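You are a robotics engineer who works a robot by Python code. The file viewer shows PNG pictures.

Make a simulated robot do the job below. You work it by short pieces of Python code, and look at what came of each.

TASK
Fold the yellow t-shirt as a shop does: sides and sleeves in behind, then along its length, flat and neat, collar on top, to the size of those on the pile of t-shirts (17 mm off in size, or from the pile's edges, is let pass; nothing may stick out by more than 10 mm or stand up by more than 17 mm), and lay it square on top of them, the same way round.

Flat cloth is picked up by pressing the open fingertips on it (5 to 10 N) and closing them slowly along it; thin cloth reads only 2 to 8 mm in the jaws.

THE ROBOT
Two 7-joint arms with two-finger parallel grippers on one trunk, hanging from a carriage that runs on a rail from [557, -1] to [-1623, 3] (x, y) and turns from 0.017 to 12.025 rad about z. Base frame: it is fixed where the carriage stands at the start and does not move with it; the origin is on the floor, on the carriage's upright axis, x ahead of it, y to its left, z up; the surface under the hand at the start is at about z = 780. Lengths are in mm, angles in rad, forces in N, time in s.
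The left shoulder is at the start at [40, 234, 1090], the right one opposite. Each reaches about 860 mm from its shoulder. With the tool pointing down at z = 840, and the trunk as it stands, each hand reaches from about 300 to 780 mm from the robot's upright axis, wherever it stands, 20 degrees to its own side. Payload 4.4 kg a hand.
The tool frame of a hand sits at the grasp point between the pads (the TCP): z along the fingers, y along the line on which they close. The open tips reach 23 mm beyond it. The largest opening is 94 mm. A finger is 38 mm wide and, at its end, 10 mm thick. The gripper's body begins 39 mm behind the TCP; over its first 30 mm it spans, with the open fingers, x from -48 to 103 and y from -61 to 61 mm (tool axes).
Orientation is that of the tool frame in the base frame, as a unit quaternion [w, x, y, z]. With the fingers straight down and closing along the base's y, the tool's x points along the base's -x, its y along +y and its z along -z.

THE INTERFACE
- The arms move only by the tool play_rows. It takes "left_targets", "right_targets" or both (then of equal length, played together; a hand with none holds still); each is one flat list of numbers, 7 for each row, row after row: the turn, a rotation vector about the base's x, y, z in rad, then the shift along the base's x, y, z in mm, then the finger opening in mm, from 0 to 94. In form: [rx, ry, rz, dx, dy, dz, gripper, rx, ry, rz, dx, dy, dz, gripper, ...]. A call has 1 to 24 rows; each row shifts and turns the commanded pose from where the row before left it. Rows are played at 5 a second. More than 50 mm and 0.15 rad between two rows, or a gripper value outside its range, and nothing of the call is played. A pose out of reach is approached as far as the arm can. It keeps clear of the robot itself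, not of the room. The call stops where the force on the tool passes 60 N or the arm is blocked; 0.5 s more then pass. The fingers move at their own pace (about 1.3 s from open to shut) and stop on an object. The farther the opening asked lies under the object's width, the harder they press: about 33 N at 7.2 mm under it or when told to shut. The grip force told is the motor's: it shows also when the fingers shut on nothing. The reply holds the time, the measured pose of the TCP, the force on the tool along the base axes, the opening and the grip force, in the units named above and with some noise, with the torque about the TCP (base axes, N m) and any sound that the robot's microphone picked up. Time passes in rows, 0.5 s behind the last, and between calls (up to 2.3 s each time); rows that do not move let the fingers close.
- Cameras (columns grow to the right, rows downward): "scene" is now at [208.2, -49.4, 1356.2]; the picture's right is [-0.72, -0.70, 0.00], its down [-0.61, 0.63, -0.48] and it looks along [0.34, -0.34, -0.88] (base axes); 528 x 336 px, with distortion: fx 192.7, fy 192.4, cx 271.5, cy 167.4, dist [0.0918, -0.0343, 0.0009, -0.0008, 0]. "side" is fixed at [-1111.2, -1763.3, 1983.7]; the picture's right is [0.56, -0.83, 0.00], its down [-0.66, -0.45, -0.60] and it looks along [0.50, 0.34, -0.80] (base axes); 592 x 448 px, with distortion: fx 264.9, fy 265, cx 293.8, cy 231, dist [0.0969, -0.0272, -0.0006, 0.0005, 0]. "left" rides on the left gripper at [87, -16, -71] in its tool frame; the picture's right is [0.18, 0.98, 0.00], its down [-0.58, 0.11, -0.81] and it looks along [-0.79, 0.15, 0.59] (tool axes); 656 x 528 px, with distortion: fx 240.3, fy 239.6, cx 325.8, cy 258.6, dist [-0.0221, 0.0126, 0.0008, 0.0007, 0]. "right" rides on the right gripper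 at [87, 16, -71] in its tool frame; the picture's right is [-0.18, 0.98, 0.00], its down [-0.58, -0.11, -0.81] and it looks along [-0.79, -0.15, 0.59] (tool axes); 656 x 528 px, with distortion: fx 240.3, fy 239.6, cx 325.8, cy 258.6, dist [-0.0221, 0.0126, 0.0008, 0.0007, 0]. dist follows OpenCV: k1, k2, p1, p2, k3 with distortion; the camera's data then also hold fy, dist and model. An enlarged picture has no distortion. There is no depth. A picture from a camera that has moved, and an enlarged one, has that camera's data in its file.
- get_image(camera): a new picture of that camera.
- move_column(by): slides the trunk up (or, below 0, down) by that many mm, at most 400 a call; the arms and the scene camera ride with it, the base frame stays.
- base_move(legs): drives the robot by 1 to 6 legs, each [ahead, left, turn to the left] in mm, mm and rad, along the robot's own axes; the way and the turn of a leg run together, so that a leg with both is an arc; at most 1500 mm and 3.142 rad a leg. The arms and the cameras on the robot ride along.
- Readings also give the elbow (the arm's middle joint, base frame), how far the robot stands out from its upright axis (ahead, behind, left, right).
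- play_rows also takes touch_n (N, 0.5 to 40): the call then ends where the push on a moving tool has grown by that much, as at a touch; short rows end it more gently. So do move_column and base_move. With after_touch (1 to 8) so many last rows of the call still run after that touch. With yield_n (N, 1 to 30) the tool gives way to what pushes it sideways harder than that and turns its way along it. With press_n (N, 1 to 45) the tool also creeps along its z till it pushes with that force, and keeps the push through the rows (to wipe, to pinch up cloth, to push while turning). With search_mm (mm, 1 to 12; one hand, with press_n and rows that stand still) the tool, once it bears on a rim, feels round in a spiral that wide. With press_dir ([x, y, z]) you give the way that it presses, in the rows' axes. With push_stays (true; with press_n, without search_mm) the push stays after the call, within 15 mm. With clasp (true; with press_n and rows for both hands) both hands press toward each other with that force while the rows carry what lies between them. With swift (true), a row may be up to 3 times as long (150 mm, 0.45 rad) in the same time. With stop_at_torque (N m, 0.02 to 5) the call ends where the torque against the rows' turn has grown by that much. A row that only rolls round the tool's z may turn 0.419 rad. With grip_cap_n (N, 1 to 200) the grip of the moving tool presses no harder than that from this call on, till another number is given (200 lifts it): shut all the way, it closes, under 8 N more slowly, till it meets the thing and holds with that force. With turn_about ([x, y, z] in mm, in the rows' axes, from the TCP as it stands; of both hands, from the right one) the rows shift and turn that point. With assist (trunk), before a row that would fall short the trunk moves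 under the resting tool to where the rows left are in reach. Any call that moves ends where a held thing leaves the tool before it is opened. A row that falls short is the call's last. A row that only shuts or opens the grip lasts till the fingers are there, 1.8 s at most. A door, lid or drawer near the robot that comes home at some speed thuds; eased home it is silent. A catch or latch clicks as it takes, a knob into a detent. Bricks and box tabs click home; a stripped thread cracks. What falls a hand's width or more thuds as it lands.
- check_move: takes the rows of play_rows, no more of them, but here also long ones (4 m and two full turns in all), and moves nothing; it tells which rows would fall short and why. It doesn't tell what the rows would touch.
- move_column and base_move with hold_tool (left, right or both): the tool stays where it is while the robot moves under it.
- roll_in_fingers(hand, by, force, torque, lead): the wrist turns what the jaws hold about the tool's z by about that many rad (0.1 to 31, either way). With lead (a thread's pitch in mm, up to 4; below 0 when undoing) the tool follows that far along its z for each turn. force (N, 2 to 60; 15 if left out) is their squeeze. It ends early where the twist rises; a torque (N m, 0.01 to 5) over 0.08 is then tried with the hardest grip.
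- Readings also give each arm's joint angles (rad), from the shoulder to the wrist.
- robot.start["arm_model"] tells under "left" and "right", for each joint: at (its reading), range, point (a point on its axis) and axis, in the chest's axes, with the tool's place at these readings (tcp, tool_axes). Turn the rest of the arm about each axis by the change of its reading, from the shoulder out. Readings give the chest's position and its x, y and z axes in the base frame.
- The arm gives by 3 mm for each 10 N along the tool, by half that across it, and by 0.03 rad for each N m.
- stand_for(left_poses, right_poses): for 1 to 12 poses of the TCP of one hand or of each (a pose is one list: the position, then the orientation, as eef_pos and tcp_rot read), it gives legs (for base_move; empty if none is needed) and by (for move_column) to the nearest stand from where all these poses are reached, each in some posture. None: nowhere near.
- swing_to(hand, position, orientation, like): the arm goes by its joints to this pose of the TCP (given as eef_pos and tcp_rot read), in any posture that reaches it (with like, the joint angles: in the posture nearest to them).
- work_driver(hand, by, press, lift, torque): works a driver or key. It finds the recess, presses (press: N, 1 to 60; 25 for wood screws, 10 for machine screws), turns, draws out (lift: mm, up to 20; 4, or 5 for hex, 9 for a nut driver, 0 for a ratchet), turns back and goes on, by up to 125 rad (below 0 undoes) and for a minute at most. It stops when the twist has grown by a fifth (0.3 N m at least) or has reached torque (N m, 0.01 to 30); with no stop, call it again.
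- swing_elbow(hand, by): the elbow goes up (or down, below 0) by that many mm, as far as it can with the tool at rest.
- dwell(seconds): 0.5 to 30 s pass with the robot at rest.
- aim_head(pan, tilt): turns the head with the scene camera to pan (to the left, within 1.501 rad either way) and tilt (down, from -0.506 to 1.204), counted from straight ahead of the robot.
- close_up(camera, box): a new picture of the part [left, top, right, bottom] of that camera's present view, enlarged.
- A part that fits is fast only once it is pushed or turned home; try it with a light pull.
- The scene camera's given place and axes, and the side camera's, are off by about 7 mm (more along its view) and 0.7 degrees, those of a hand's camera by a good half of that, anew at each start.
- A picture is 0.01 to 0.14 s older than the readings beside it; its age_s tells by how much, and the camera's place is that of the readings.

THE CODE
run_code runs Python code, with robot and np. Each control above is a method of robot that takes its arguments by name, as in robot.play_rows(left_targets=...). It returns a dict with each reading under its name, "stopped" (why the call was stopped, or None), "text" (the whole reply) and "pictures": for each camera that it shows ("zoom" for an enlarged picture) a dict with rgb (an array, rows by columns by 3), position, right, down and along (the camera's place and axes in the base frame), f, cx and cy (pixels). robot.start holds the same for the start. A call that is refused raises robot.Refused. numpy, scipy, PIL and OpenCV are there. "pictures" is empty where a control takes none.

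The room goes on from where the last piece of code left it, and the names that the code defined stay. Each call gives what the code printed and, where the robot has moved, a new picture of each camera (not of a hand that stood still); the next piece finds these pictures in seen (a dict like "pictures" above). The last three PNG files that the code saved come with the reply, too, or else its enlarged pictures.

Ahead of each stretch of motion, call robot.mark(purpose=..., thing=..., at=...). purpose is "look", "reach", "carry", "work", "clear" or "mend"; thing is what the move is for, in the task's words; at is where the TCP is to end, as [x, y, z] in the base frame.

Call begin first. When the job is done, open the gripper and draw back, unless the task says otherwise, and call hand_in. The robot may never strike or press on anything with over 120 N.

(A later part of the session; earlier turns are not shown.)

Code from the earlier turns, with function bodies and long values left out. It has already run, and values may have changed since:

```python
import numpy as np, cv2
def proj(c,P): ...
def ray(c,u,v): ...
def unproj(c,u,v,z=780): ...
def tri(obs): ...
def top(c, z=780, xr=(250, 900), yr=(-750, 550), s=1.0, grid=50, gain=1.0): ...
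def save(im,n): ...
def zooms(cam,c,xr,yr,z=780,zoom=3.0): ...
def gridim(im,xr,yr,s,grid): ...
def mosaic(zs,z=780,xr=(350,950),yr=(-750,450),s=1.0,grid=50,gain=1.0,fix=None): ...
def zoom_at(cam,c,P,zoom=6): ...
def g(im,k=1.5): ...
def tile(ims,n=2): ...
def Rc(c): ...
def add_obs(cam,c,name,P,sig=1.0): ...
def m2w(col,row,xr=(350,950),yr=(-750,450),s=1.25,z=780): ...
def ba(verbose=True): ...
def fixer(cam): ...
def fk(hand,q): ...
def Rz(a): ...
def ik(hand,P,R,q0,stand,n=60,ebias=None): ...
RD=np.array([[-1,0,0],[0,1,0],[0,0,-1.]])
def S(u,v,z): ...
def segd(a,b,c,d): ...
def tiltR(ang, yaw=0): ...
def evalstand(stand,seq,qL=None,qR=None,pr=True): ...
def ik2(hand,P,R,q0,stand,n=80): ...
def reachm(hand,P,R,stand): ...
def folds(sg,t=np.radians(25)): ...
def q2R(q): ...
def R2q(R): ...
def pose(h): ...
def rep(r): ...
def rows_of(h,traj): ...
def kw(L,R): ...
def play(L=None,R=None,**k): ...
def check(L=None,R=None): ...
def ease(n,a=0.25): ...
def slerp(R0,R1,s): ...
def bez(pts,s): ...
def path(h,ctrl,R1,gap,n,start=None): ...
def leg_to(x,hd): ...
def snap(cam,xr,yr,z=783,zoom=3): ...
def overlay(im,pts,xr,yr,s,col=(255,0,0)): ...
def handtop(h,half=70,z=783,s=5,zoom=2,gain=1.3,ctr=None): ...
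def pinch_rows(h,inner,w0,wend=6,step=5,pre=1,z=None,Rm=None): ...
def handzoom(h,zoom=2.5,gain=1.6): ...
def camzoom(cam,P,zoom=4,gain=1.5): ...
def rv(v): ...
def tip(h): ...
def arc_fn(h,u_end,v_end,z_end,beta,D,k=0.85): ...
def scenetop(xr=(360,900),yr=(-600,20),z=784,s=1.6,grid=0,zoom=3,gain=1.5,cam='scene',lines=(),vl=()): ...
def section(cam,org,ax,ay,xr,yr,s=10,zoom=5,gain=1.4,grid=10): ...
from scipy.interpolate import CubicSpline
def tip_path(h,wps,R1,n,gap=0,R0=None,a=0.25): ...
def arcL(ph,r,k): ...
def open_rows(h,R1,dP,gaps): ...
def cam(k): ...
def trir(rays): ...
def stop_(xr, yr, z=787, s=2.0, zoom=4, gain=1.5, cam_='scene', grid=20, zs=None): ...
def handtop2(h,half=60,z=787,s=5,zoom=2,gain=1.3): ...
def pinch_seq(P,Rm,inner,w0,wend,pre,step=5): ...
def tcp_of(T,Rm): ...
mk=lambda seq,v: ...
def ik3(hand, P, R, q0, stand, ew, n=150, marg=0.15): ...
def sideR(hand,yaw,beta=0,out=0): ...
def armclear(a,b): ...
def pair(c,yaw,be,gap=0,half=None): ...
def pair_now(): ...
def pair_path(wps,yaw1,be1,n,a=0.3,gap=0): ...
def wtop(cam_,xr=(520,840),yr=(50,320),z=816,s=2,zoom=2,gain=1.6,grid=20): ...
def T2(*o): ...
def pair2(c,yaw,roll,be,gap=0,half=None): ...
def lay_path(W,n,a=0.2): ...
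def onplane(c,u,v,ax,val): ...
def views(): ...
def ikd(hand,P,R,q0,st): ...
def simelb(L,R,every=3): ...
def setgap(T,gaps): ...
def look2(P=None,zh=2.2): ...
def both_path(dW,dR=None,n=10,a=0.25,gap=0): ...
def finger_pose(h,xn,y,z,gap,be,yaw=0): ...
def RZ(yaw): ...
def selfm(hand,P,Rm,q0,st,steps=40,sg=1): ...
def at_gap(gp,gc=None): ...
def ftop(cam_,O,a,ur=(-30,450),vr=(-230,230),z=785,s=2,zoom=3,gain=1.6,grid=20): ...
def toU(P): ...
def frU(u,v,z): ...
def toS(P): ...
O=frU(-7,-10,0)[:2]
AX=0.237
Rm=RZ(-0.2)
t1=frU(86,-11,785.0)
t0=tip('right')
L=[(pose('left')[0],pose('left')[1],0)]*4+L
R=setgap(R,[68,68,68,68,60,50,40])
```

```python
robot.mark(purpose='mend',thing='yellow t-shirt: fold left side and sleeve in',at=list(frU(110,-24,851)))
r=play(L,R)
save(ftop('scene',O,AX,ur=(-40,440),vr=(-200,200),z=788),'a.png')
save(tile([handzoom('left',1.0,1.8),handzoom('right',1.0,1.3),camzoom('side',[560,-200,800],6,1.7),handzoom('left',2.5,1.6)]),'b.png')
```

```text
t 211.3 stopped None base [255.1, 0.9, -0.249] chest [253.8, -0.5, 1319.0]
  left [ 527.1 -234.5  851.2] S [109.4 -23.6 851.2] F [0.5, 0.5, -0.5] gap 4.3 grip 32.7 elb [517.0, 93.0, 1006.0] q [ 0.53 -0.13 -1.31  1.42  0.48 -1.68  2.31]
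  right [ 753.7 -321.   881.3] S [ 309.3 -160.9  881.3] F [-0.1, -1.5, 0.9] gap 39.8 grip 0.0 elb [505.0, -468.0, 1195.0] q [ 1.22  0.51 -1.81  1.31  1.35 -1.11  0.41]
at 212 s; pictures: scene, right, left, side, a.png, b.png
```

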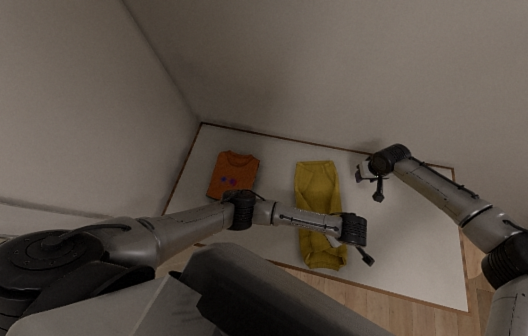

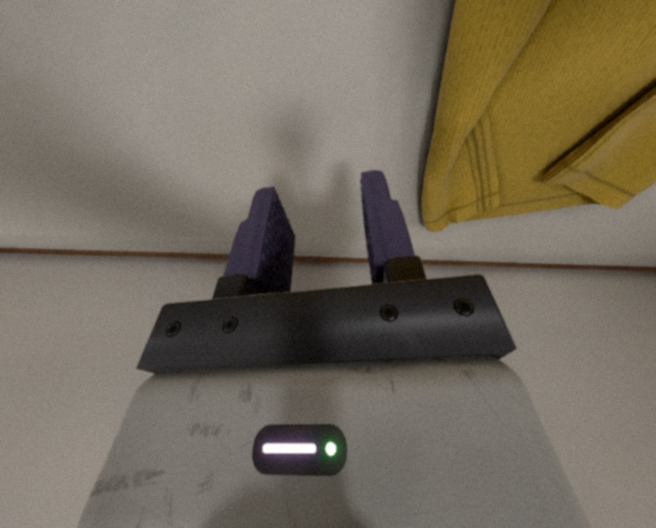

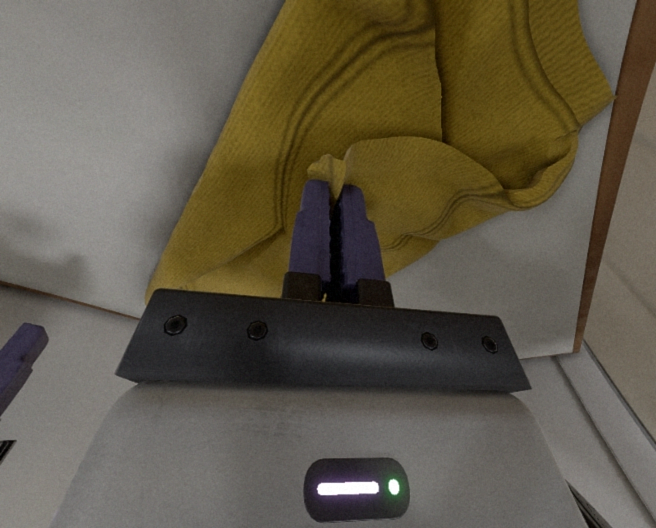

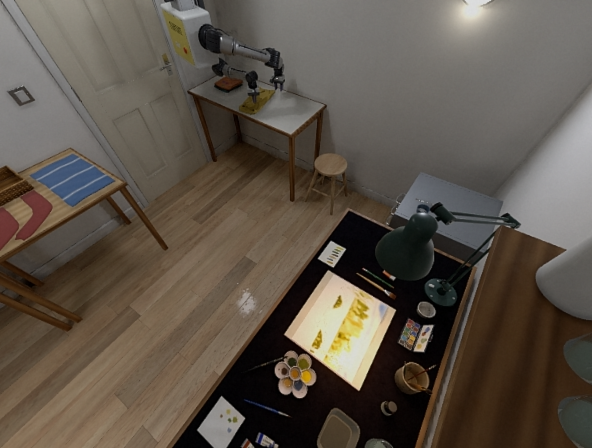

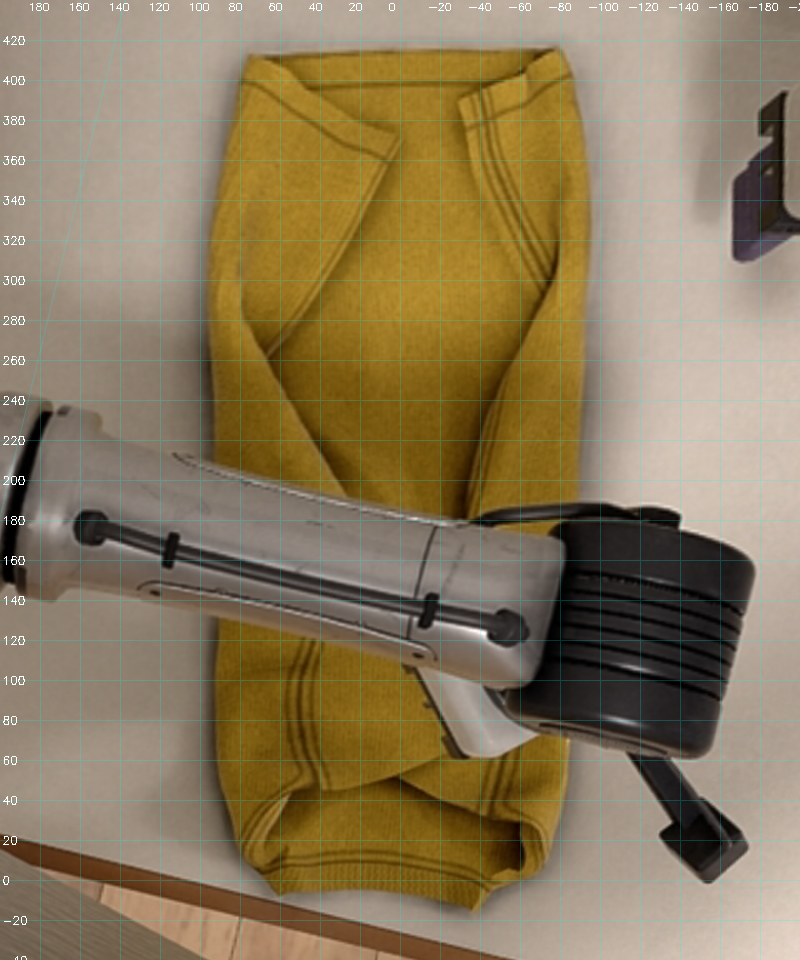

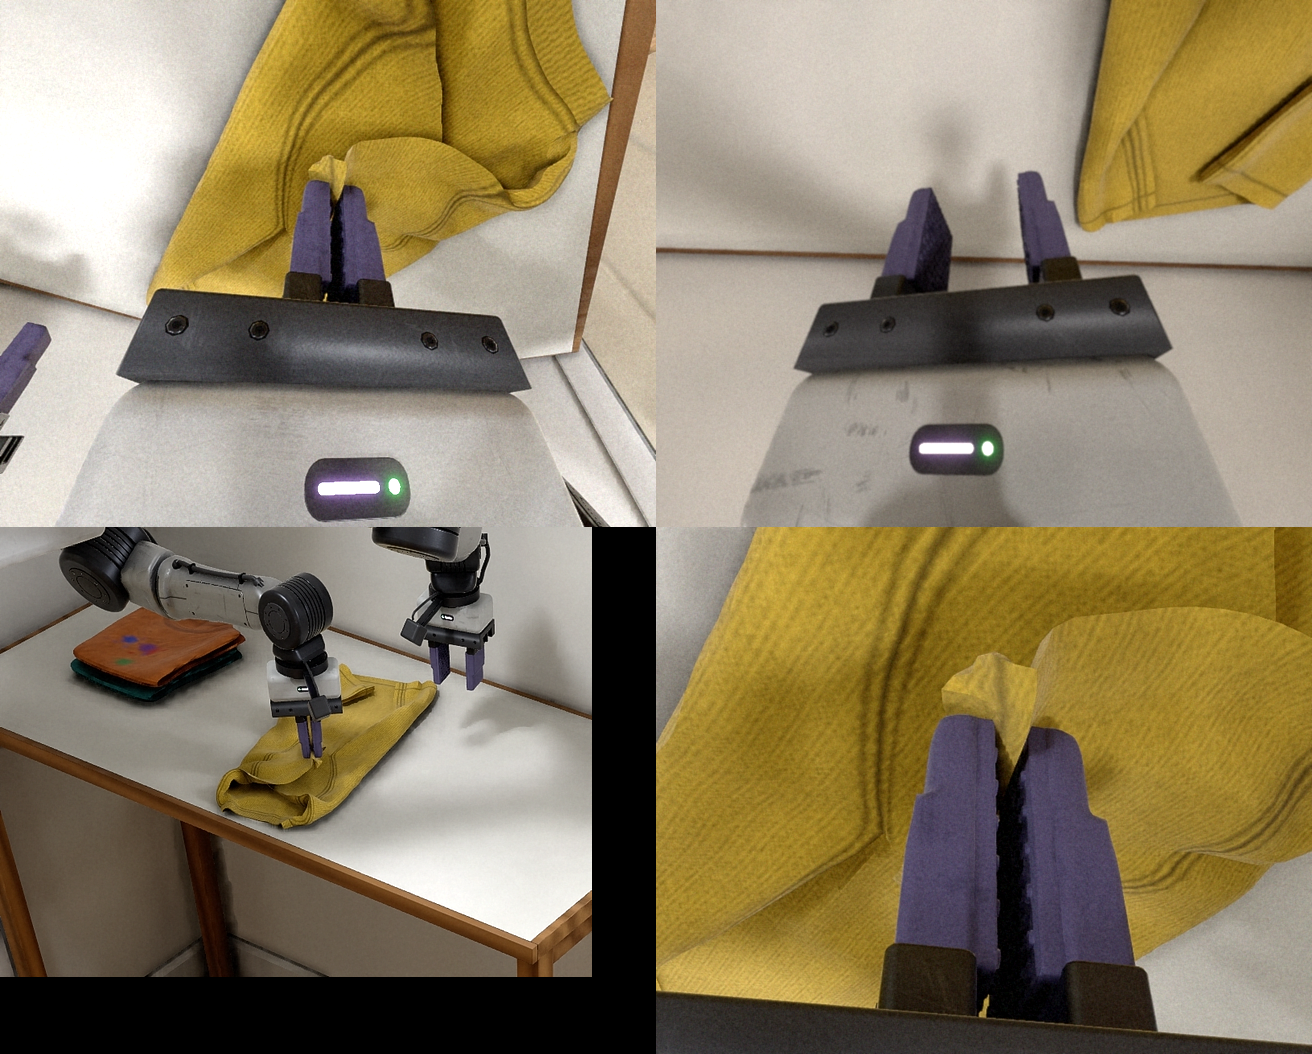

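```python
RLp=Rz(0.72)@rv([-0.2,0,0])@RD
L=tip_path('left',[frU(110,-35,812),frU(110,-39,789)],RLp,8,gap=0)
R=tip_path('right',[frU(335,-80,858),frU(358,22,822)],RZ(AX),14,gap=0)
L+=[L[-1]]*6
check(L,R); simelb(L,R,7)
robot.mark(purpose='mend',thing='yellow t-shirt: lay left sleeve, reach the flap corner',at=list(frU(110,-39,812)))
r=play(L,R)
print(toU(tip('left')),tip('left')[2])
save(ftop('scene',O,AX,ur=(-40,440),vr=(-200,200),z=788),'a.png')
save(tile([handzoom('left',1.0,1.8),handzoom('right',1.0,1.3),camzoom('side',[600,-200,800],6,1.7),handzoom('left',2.5,1.6)]),'b.png')
save(ftop('right',O,AX,ur=(200,440),vr=(-120,120),z=787,s=3,zoom=2,gain=1.4),'c.png')
```

```text
left_targets 14 max step 7.2 0.032
right_targets 14 max step 19.3 0.001
every row is in reach
6 0 0 [507. 103. 997.] [ 535. -419. 1185.] [ 0.49 -0.11 -1.37  1.37  0.33 -1.45  2.33] [ 1.21  0.36 -1.82  1.31  1.32 -1.14  0.57]
13 0 0 [506. 104. 996.] [ 556. -342. 1155.] [ 0.49 -0.11 -1.38  1.37  0.32 -1.43  2.34] [ 1.14  0.14 -1.83  1.17  1.27 -1.13  0.67]
t 214.9 stopped None base [255.1, 0.9, -0.249] chest [253.9, -0.4, 1319.4]
  left [ 528.9 -245.9  811.9] S [108.5 -35.1 811.9] F [0.7, 0.9, 1.9] gap 4.1 grip 33.2 elb [508.0, 104.0, 997.0] q [ 0.5  -0.11 -1.38  1.37  0.33 -1.43  2.34]
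  right [ 758.1 -131.5  845.8] S [358.1  22.3 845.8] F [0.5, -1.6, 1.4] gap 0.0 grip 25.5 elb [556.0, -343.0, 1156.0] q [ 1.14  0.14 -1.84  1.18  1.26 -1.12  0.68]
[110.56249966 -39.13541141] 789.354597226601
at 215 s; pictures: scene, right, left, side, a.png, b.png, c.png
```

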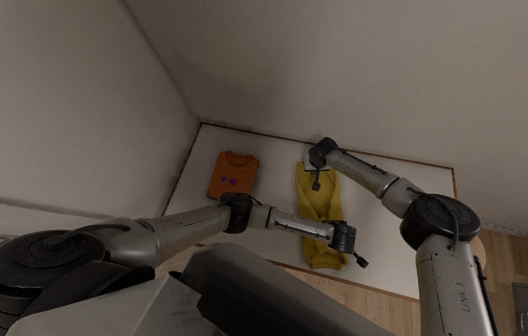

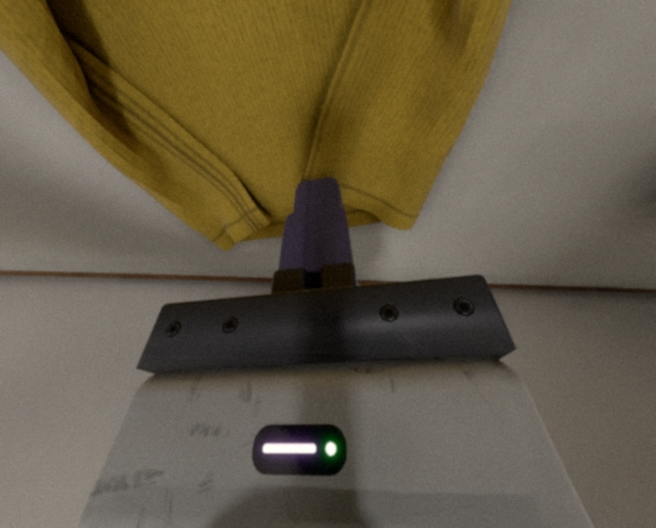

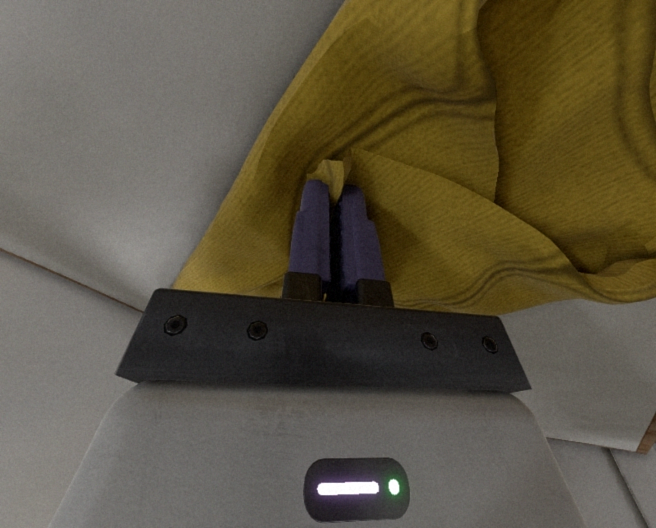

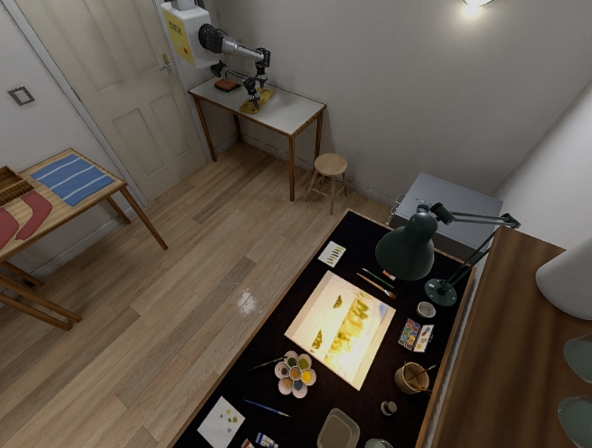

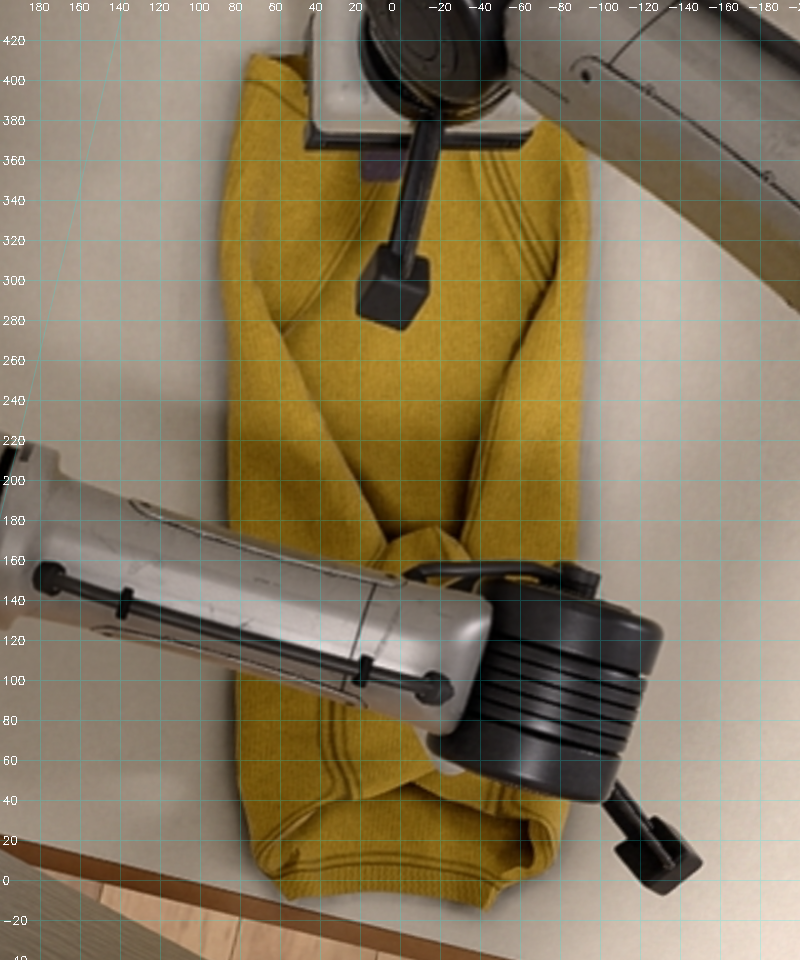

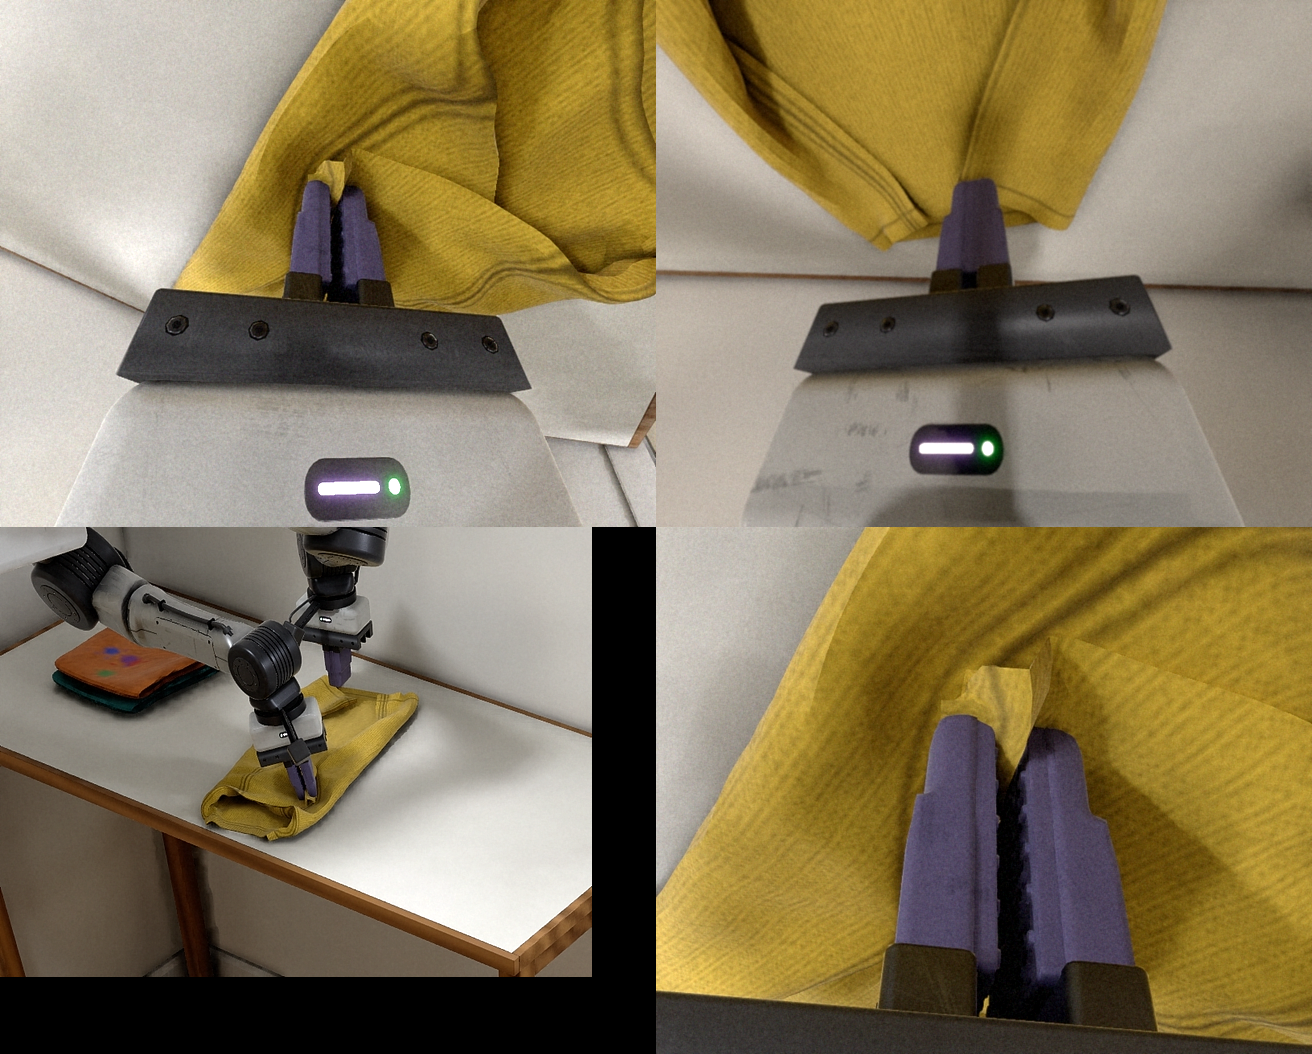

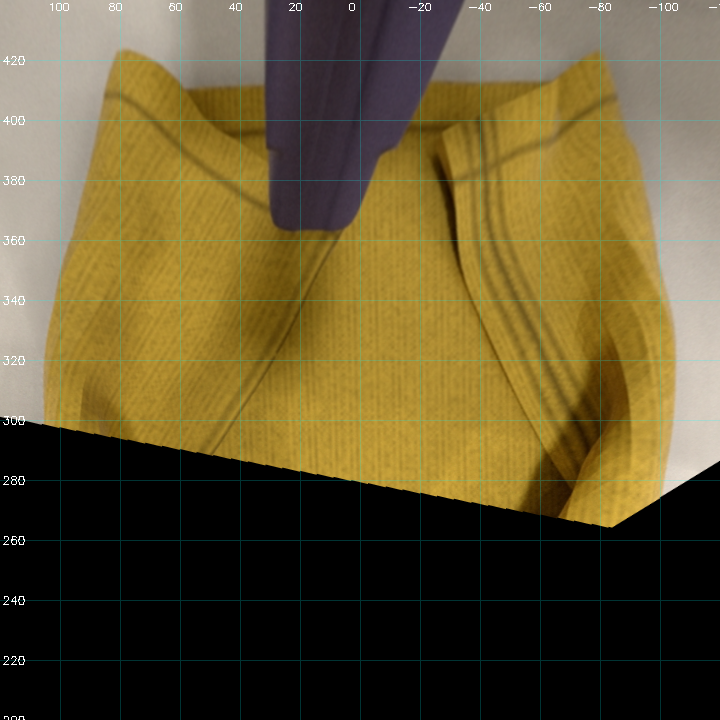

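```python
robot.mark(purpose='mend',thing='yellow t-shirt: hold it down',at=list(pose('left')[0]))
r=play([(pose('left')[0],pose('left')[1],0)]*4,None,press_n=10,push_stays=True)
print(tip('left'))
Rm=RZ(AX); t0=frU(357,21,784.8); t1=frU(397,27,784.8)
robot.mark(purpose='mend',thing='yellow t-shirt: stroke left flap straight',at=list(t1+[0,0,23]))
R=tip_path('right',[t0],Rm,6,gap=0)
r=play(None,R)
print(tip('right'))
save(tile([handzoom('right',1.0,1.3),handzoom('right',2.5,1.3)]),'b.png')
```

```text
t 215.9 stopped None base [255.1, 0.9, -0.249] chest [254.0, -0.4, 1319.5]
  left [ 529.3 -246.8  810. ] S [108.6 -36.1 810. ] F [-0.5, 3.6, 9.4] gap 4.1 grip 32.9 elb [507.0, 103.0, 997.0] q [ 0.49 -0.11 -1.38  1.36  0.33 -1.43  2.34]
  right [ 758.4 -131.6  844.8] S [358.4  22.1 844.8] F [0.6, -1.5, 1.4] gap 0.0 grip 25.9 elb [556.0, -342.0, 1155.0] q [ 1.14  0.14 -1.84  1.18  1.26 -1.12  0.68]
[ 532.27929783 -250.1779777   787.44533195]
t 217.5 stopped None base [255.1, 0.9, -0.249] chest [254.0, -0.5, 1319.4]
  left [ 529.3 -247.   810.1] S [108.6 -36.3 810.1] F [-0.4, 3.7, 8.9] gap 4.1 grip 32.6 elb [507.0, 103.0, 997.0] q [ 0.49 -0.11 -1.38  1.36  0.33 -1.43  2.34]
  right [ 757.5 -133.1  809. ] S [357.1  20.9 809. ] F [-1.0, -0.6, 2.9] gap 0.0 grip 25.4 elb [549.0, -325.0, 1134.0] q [ 1.08  0.1  -1.84  1.05  1.25 -1.08  0.61]
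[ 757.46517723 -133.19678613  786.00023001]
at 217 s; pictures: scene, right, side, b.png
```

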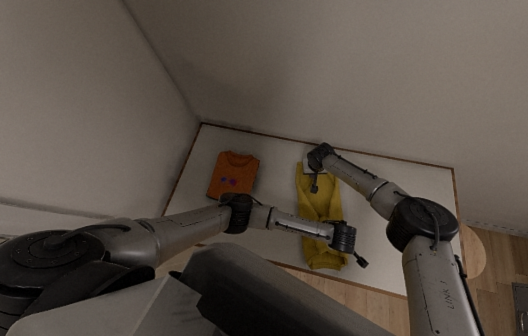

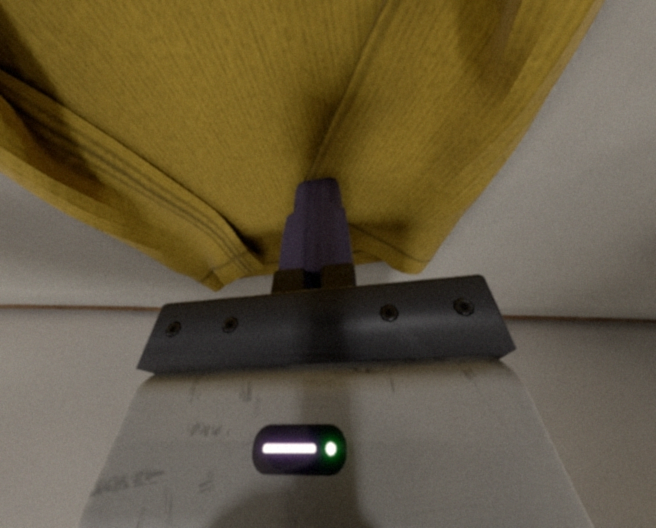

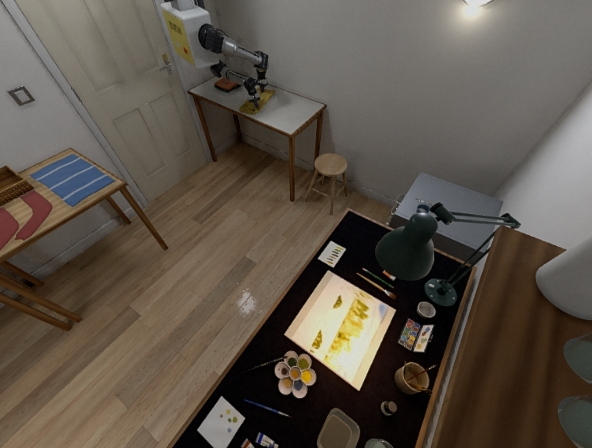

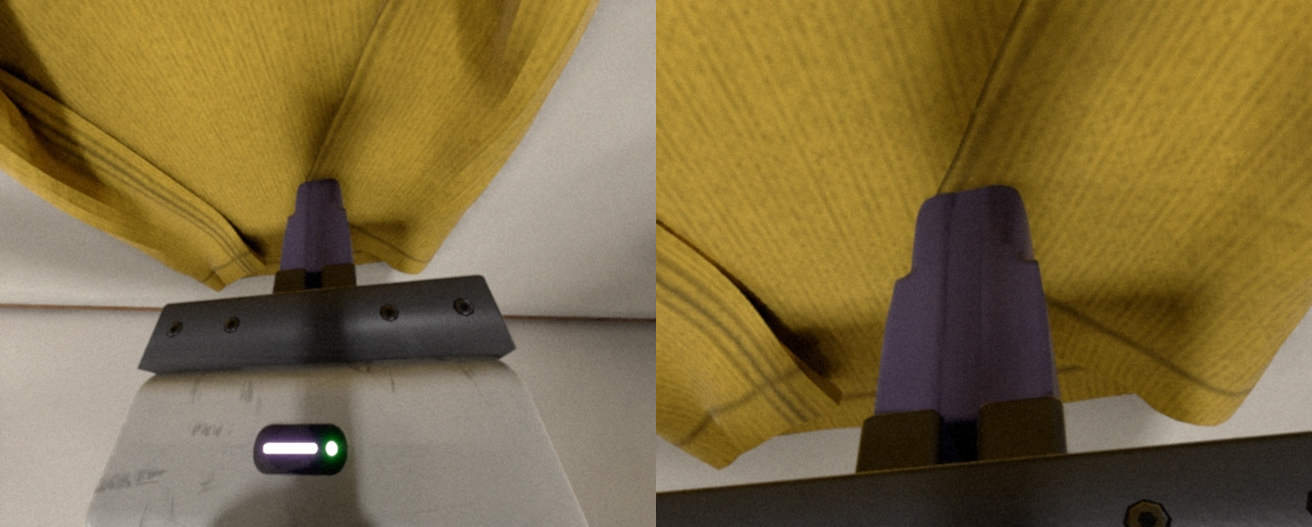

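```python
t0=tip('right'); t1=t0+Rz(AX)@[40,6,-0.3]
R=[(tcp_of(t0+(t1-t0)*e,Rm),Rm,0) for e in ease(9)]
r=play(None,R)
print(tip('right'))
save(ftop('scene',O,AX,ur=(-40,440),vr=(-200,200),z=788),'a.png')
save(tile([handzoom('right',1.0,1.3),camzoom('side',[700,-160,800],6,1.7)]),'b.png')
```

```text
t 219.8 stopped None base [255.1, 0.9, -0.249] chest [254.1, -0.5, 1319.4]
  left [ 529.5 -247.2  809.8] S [108.7 -36.5 809.8] F [0.0, 3.7, 10.4] gap 4.1 grip 33.1 elb [507.0, 103.0, 997.0] q [ 0.49 -0.11 -1.38  1.36  0.33 -1.42  2.34]
  right [ 795.  -118.5  808.4] S [397.   26.3 808.4] F [-2.3, -1.0, 2.9] gap 0.0 grip 26.0 elb [557.0, -276.0, 1130.0] q [ 1.05 -0.03 -1.78  0.78  1.31 -1.09  0.45]
[ 794.89778606 -118.41949847  785.40036801]
at 220 s; pictures: scene, right, side, a.png, b.png
```

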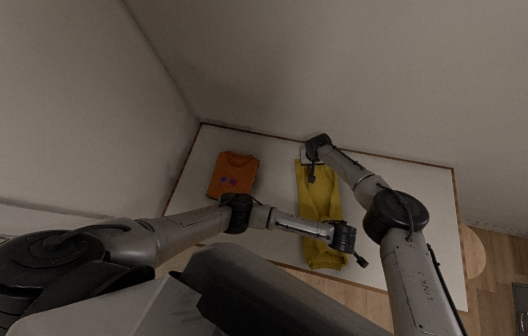

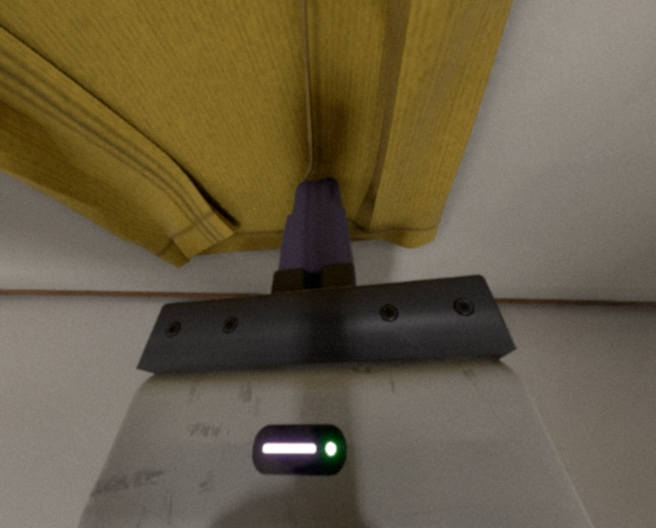

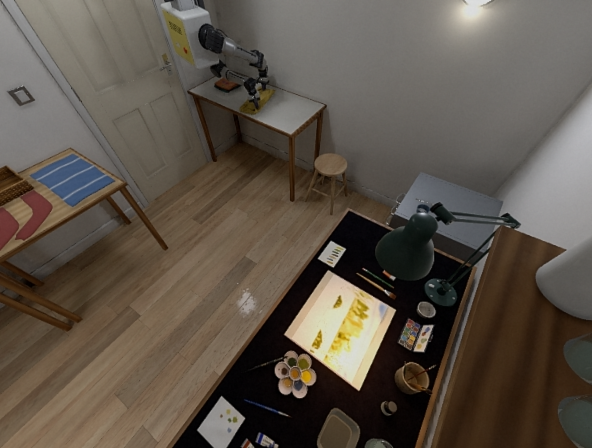

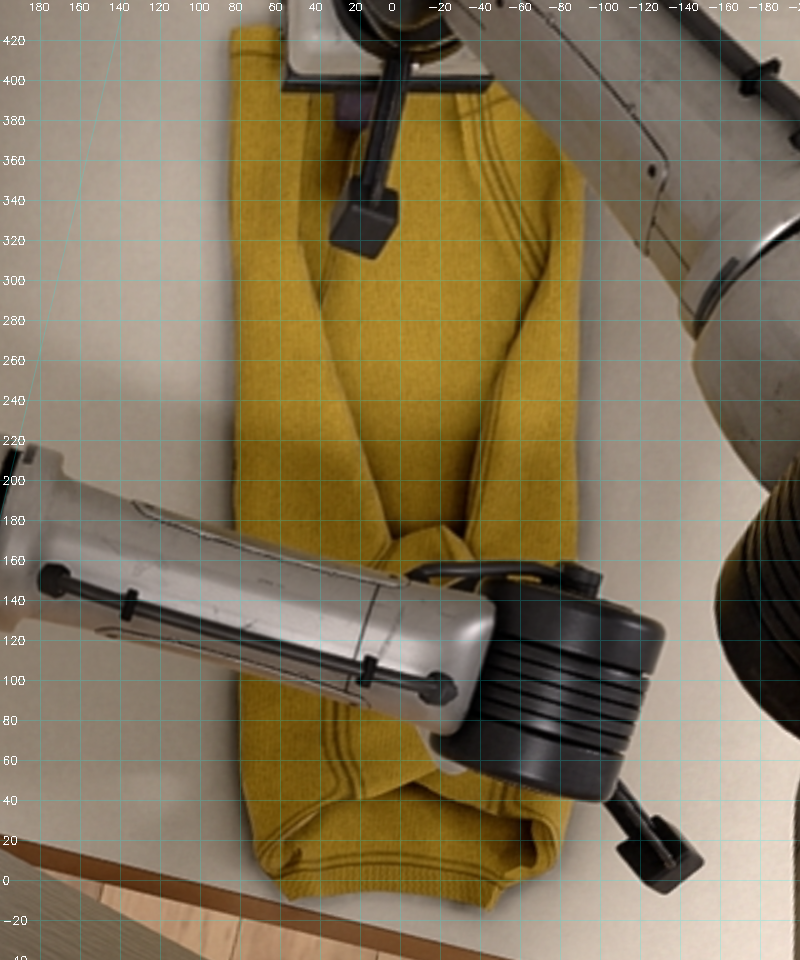

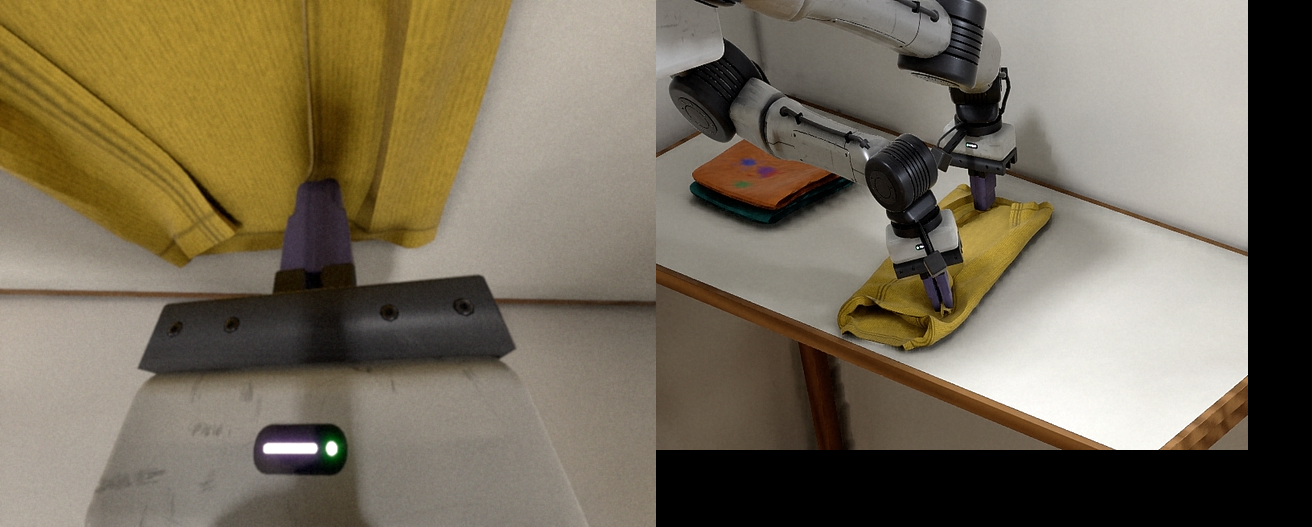

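```python
t0=tip('right'); t1=t0+Rz(AX)@[7,-5,0]
R=[(tcp_of(t0+(t1-t0)*e,Rm),Rm,0) for e in ease(3)]
hop=[t1+[0,0,14],frU(392,-12,812),frU(377,-44,804)]
W=np.array([t1]+hop); cs=CubicSpline([0,.25,.65,1],W,bc_type='natural')
R+=[(tcp_of(cs(e),Rm),Rm,0) for e in ease(8)]
robot.mark(purpose='mend',thing='yellow t-shirt: reach right flap corner',at=list(frU(377,-44,827)))
r=play(None,R)
print(tip('right'))
save(ftop('scene',O,AX,ur=(-40,440),vr=(-200,200),z=788),'a.png')
save(tile([handzoom('right',1.0,1.3),camzoom('side',[700,-160,800],6,1.7)]),'b.png')
save(ftop('right',O,AX,ur=(260,440),vr=(-120,120),z=787,s=3,zoom=2,gain=1.4),'c.png')
```

```text
t 222.8 stopped None base [255.1, 0.9, -0.249] chest [254.1, -0.4, 1319.0]
  left [ 529.5 -247.2  809.8] S [108.7 -36.5 809.8] F [-0.2, 1.9, 10.4] gap 4.1 grip 33.5 elb [507.0, 103.0, 997.0] q [ 0.49 -0.11 -1.38  1.36  0.33 -1.43  2.34]
  right [ 792.2 -191.4  827.1] S [377.2 -43.9 827.1] F [1.0, -0.5, 1.2] gap 0.0 grip 26.3 elb [550.0, -346.0, 1147.0] q [ 1.11  0.15 -1.79  0.97  1.33 -1.09  0.44]
[ 792.24019548 -191.34885884  804.10009198]
at 223 s; pictures: scene, right, side, a.png, b.png, c.png
```

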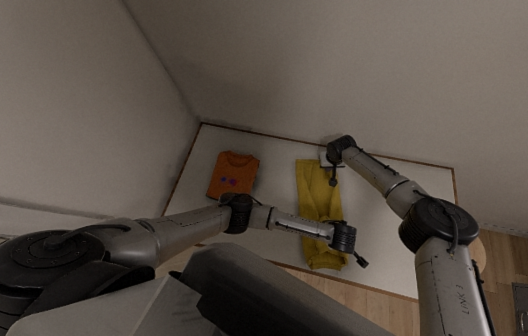

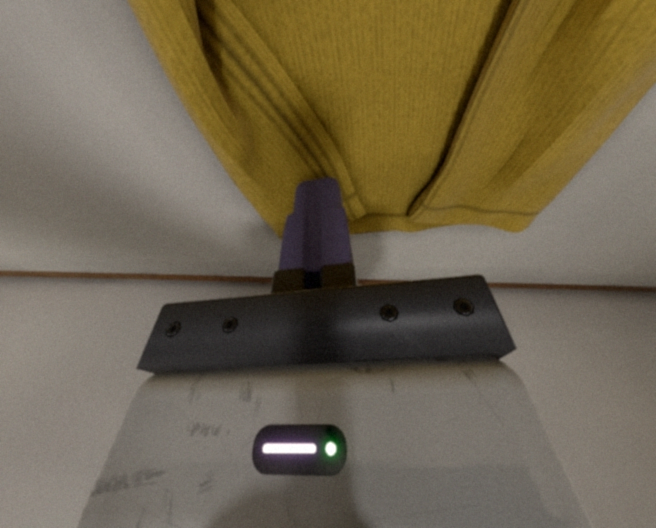

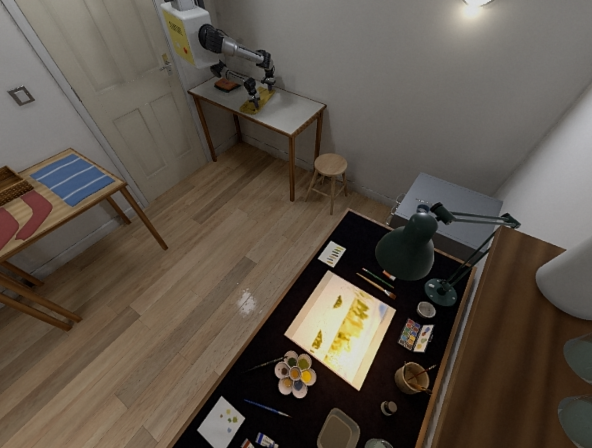

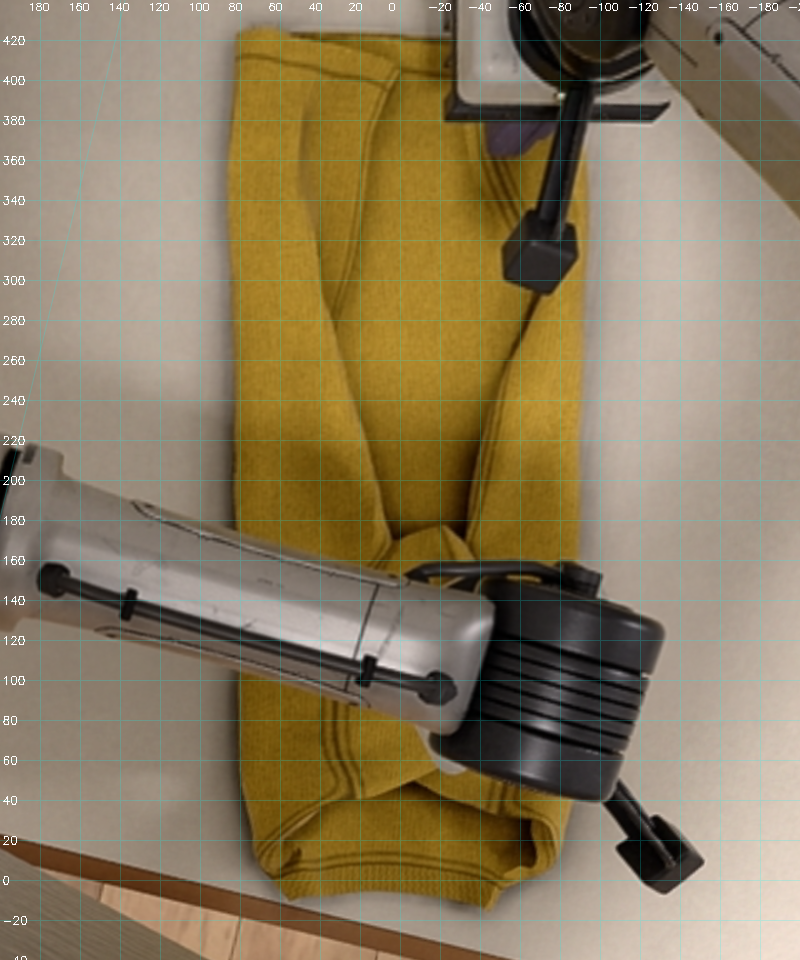

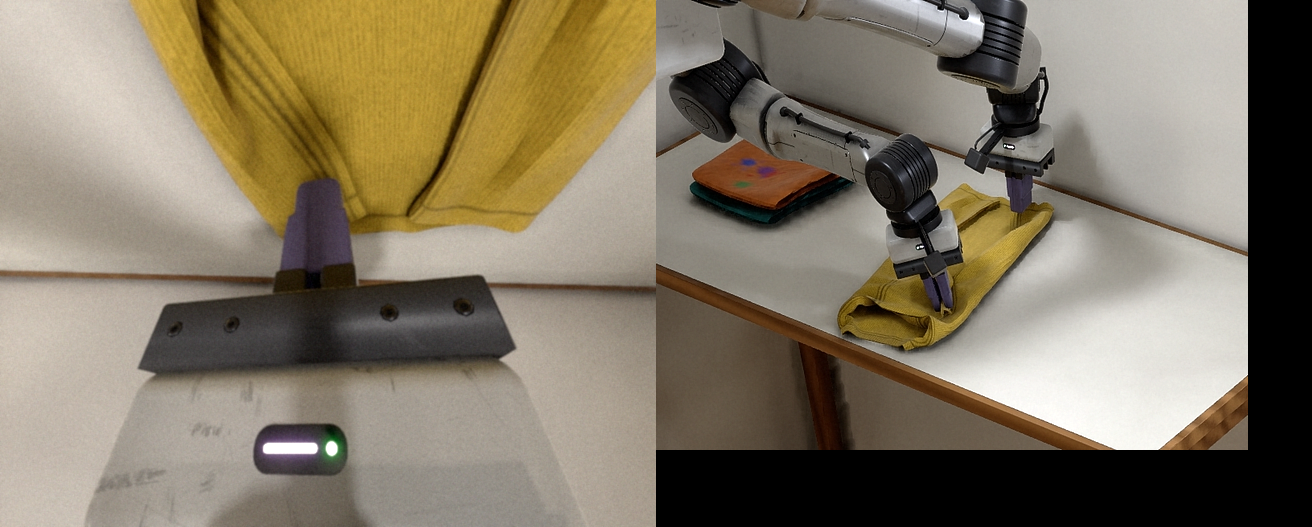

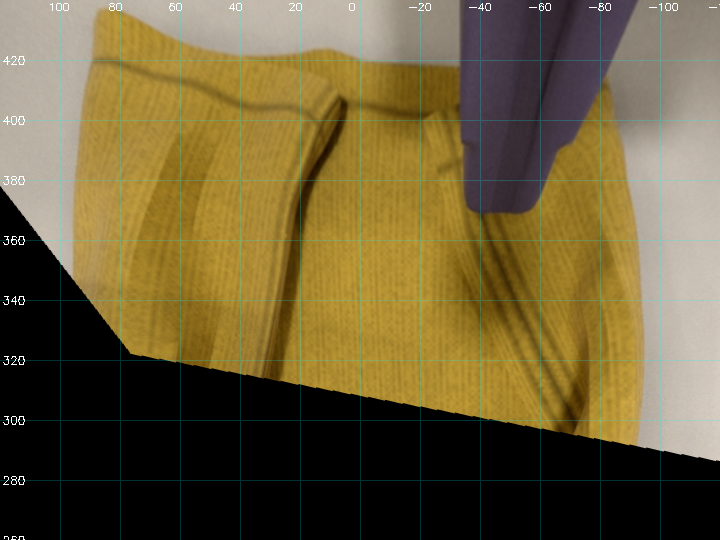

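```python
t0=frU(379,-42,785.2)
robot.mark(purpose='mend',thing='yellow t-shirt: stroke right flap straight',at=list(frU(403,-37,809)))
R=tip_path('right',[t0],Rm,4,gap=0)
t1=frU(404,-36,785.2)
R+=[(tcp_of(t0,Rm),Rm,0)]+[(tcp_of(t0+(t1-t0)*e,Rm),Rm,0) for e in ease(7)]
r=play(None,R)
print(tip('right'))
save(ftop('scene',O,AX,ur=(-40,440),vr=(-200,200),z=788),'a.png')
save(tile([handzoom('right',1.0,1.3),camzoom('side',[700,-160,800],6,1.7)]),'b.png')
```

```text
t 225.4 stopped None base [255.1, 0.9, -0.249] chest [254.1, -0.6, 1319.0]
  left [ 529.6 -247.3  809.8] S [108.8 -36.6 809.8] F [0.7, 0.1, 10.2] gap 4.1 grip 33.5 elb [507.0, 103.0, 997.0] q [ 0.49 -0.11 -1.38  1.36  0.33 -1.42  2.34]
  right [ 815.4 -177.9  808.7] S [402.9 -36.3 808.7] F [-0.3, -0.6, 3.4] gap 0.0 grip 26.0 elb [556.0, -294.0, 1132.0] q [ 1.06  0.02 -1.75  0.7   1.36 -1.07  0.29]
[ 815.39457186 -177.85432081  785.700046  ]
at 225 s; pictures: scene, right, side, a.png, b.png
```

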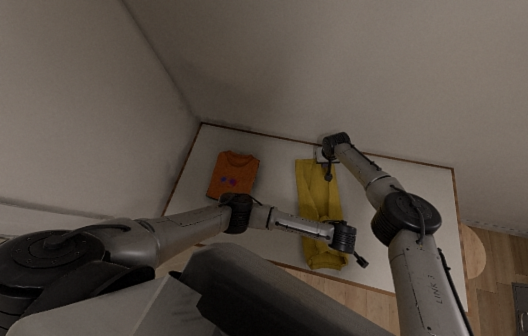

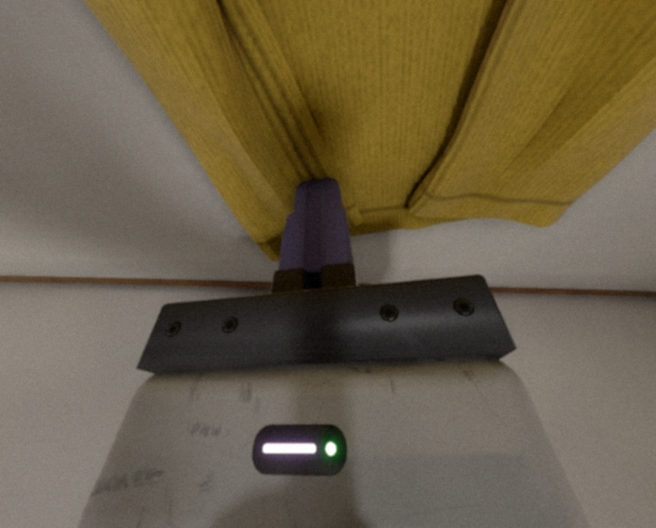

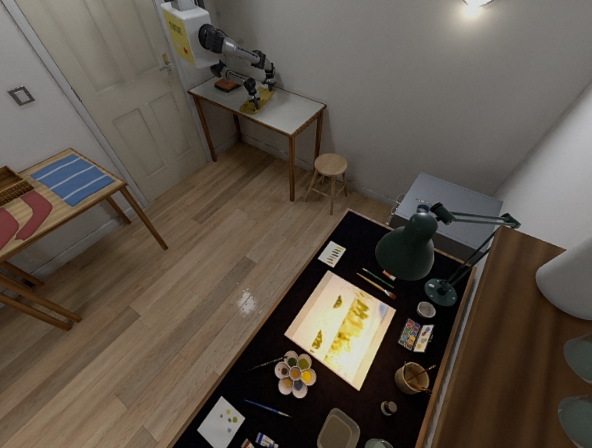

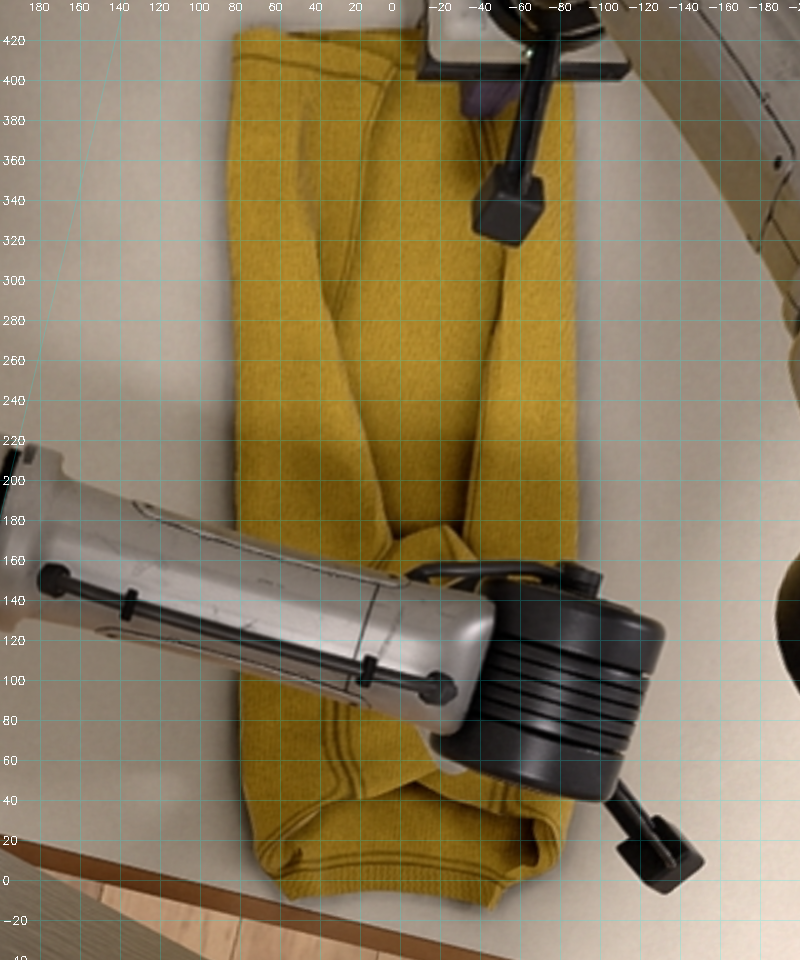

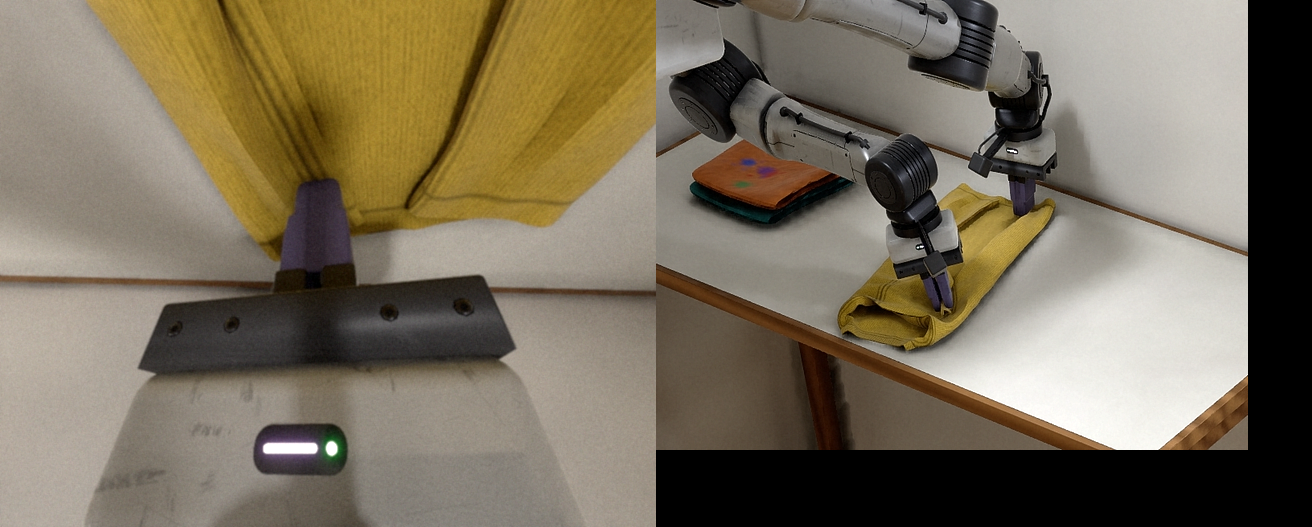

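```python
save(tile([camzoom('side',[470,-225,795],6,1.8),camzoom('side',[790,-150,795],6,1.8)]),'a.png')
a=camzoom('side',[620,-190,795],6,1.8)
cv2.imwrite('b.png',cv2.resize(a[130:370,150:440,::-1],None,fx=4,fy=4,interpolation=cv2.INTER_CUBIC))
```

```text
at 225 s; pictures: a.png, b.png
```

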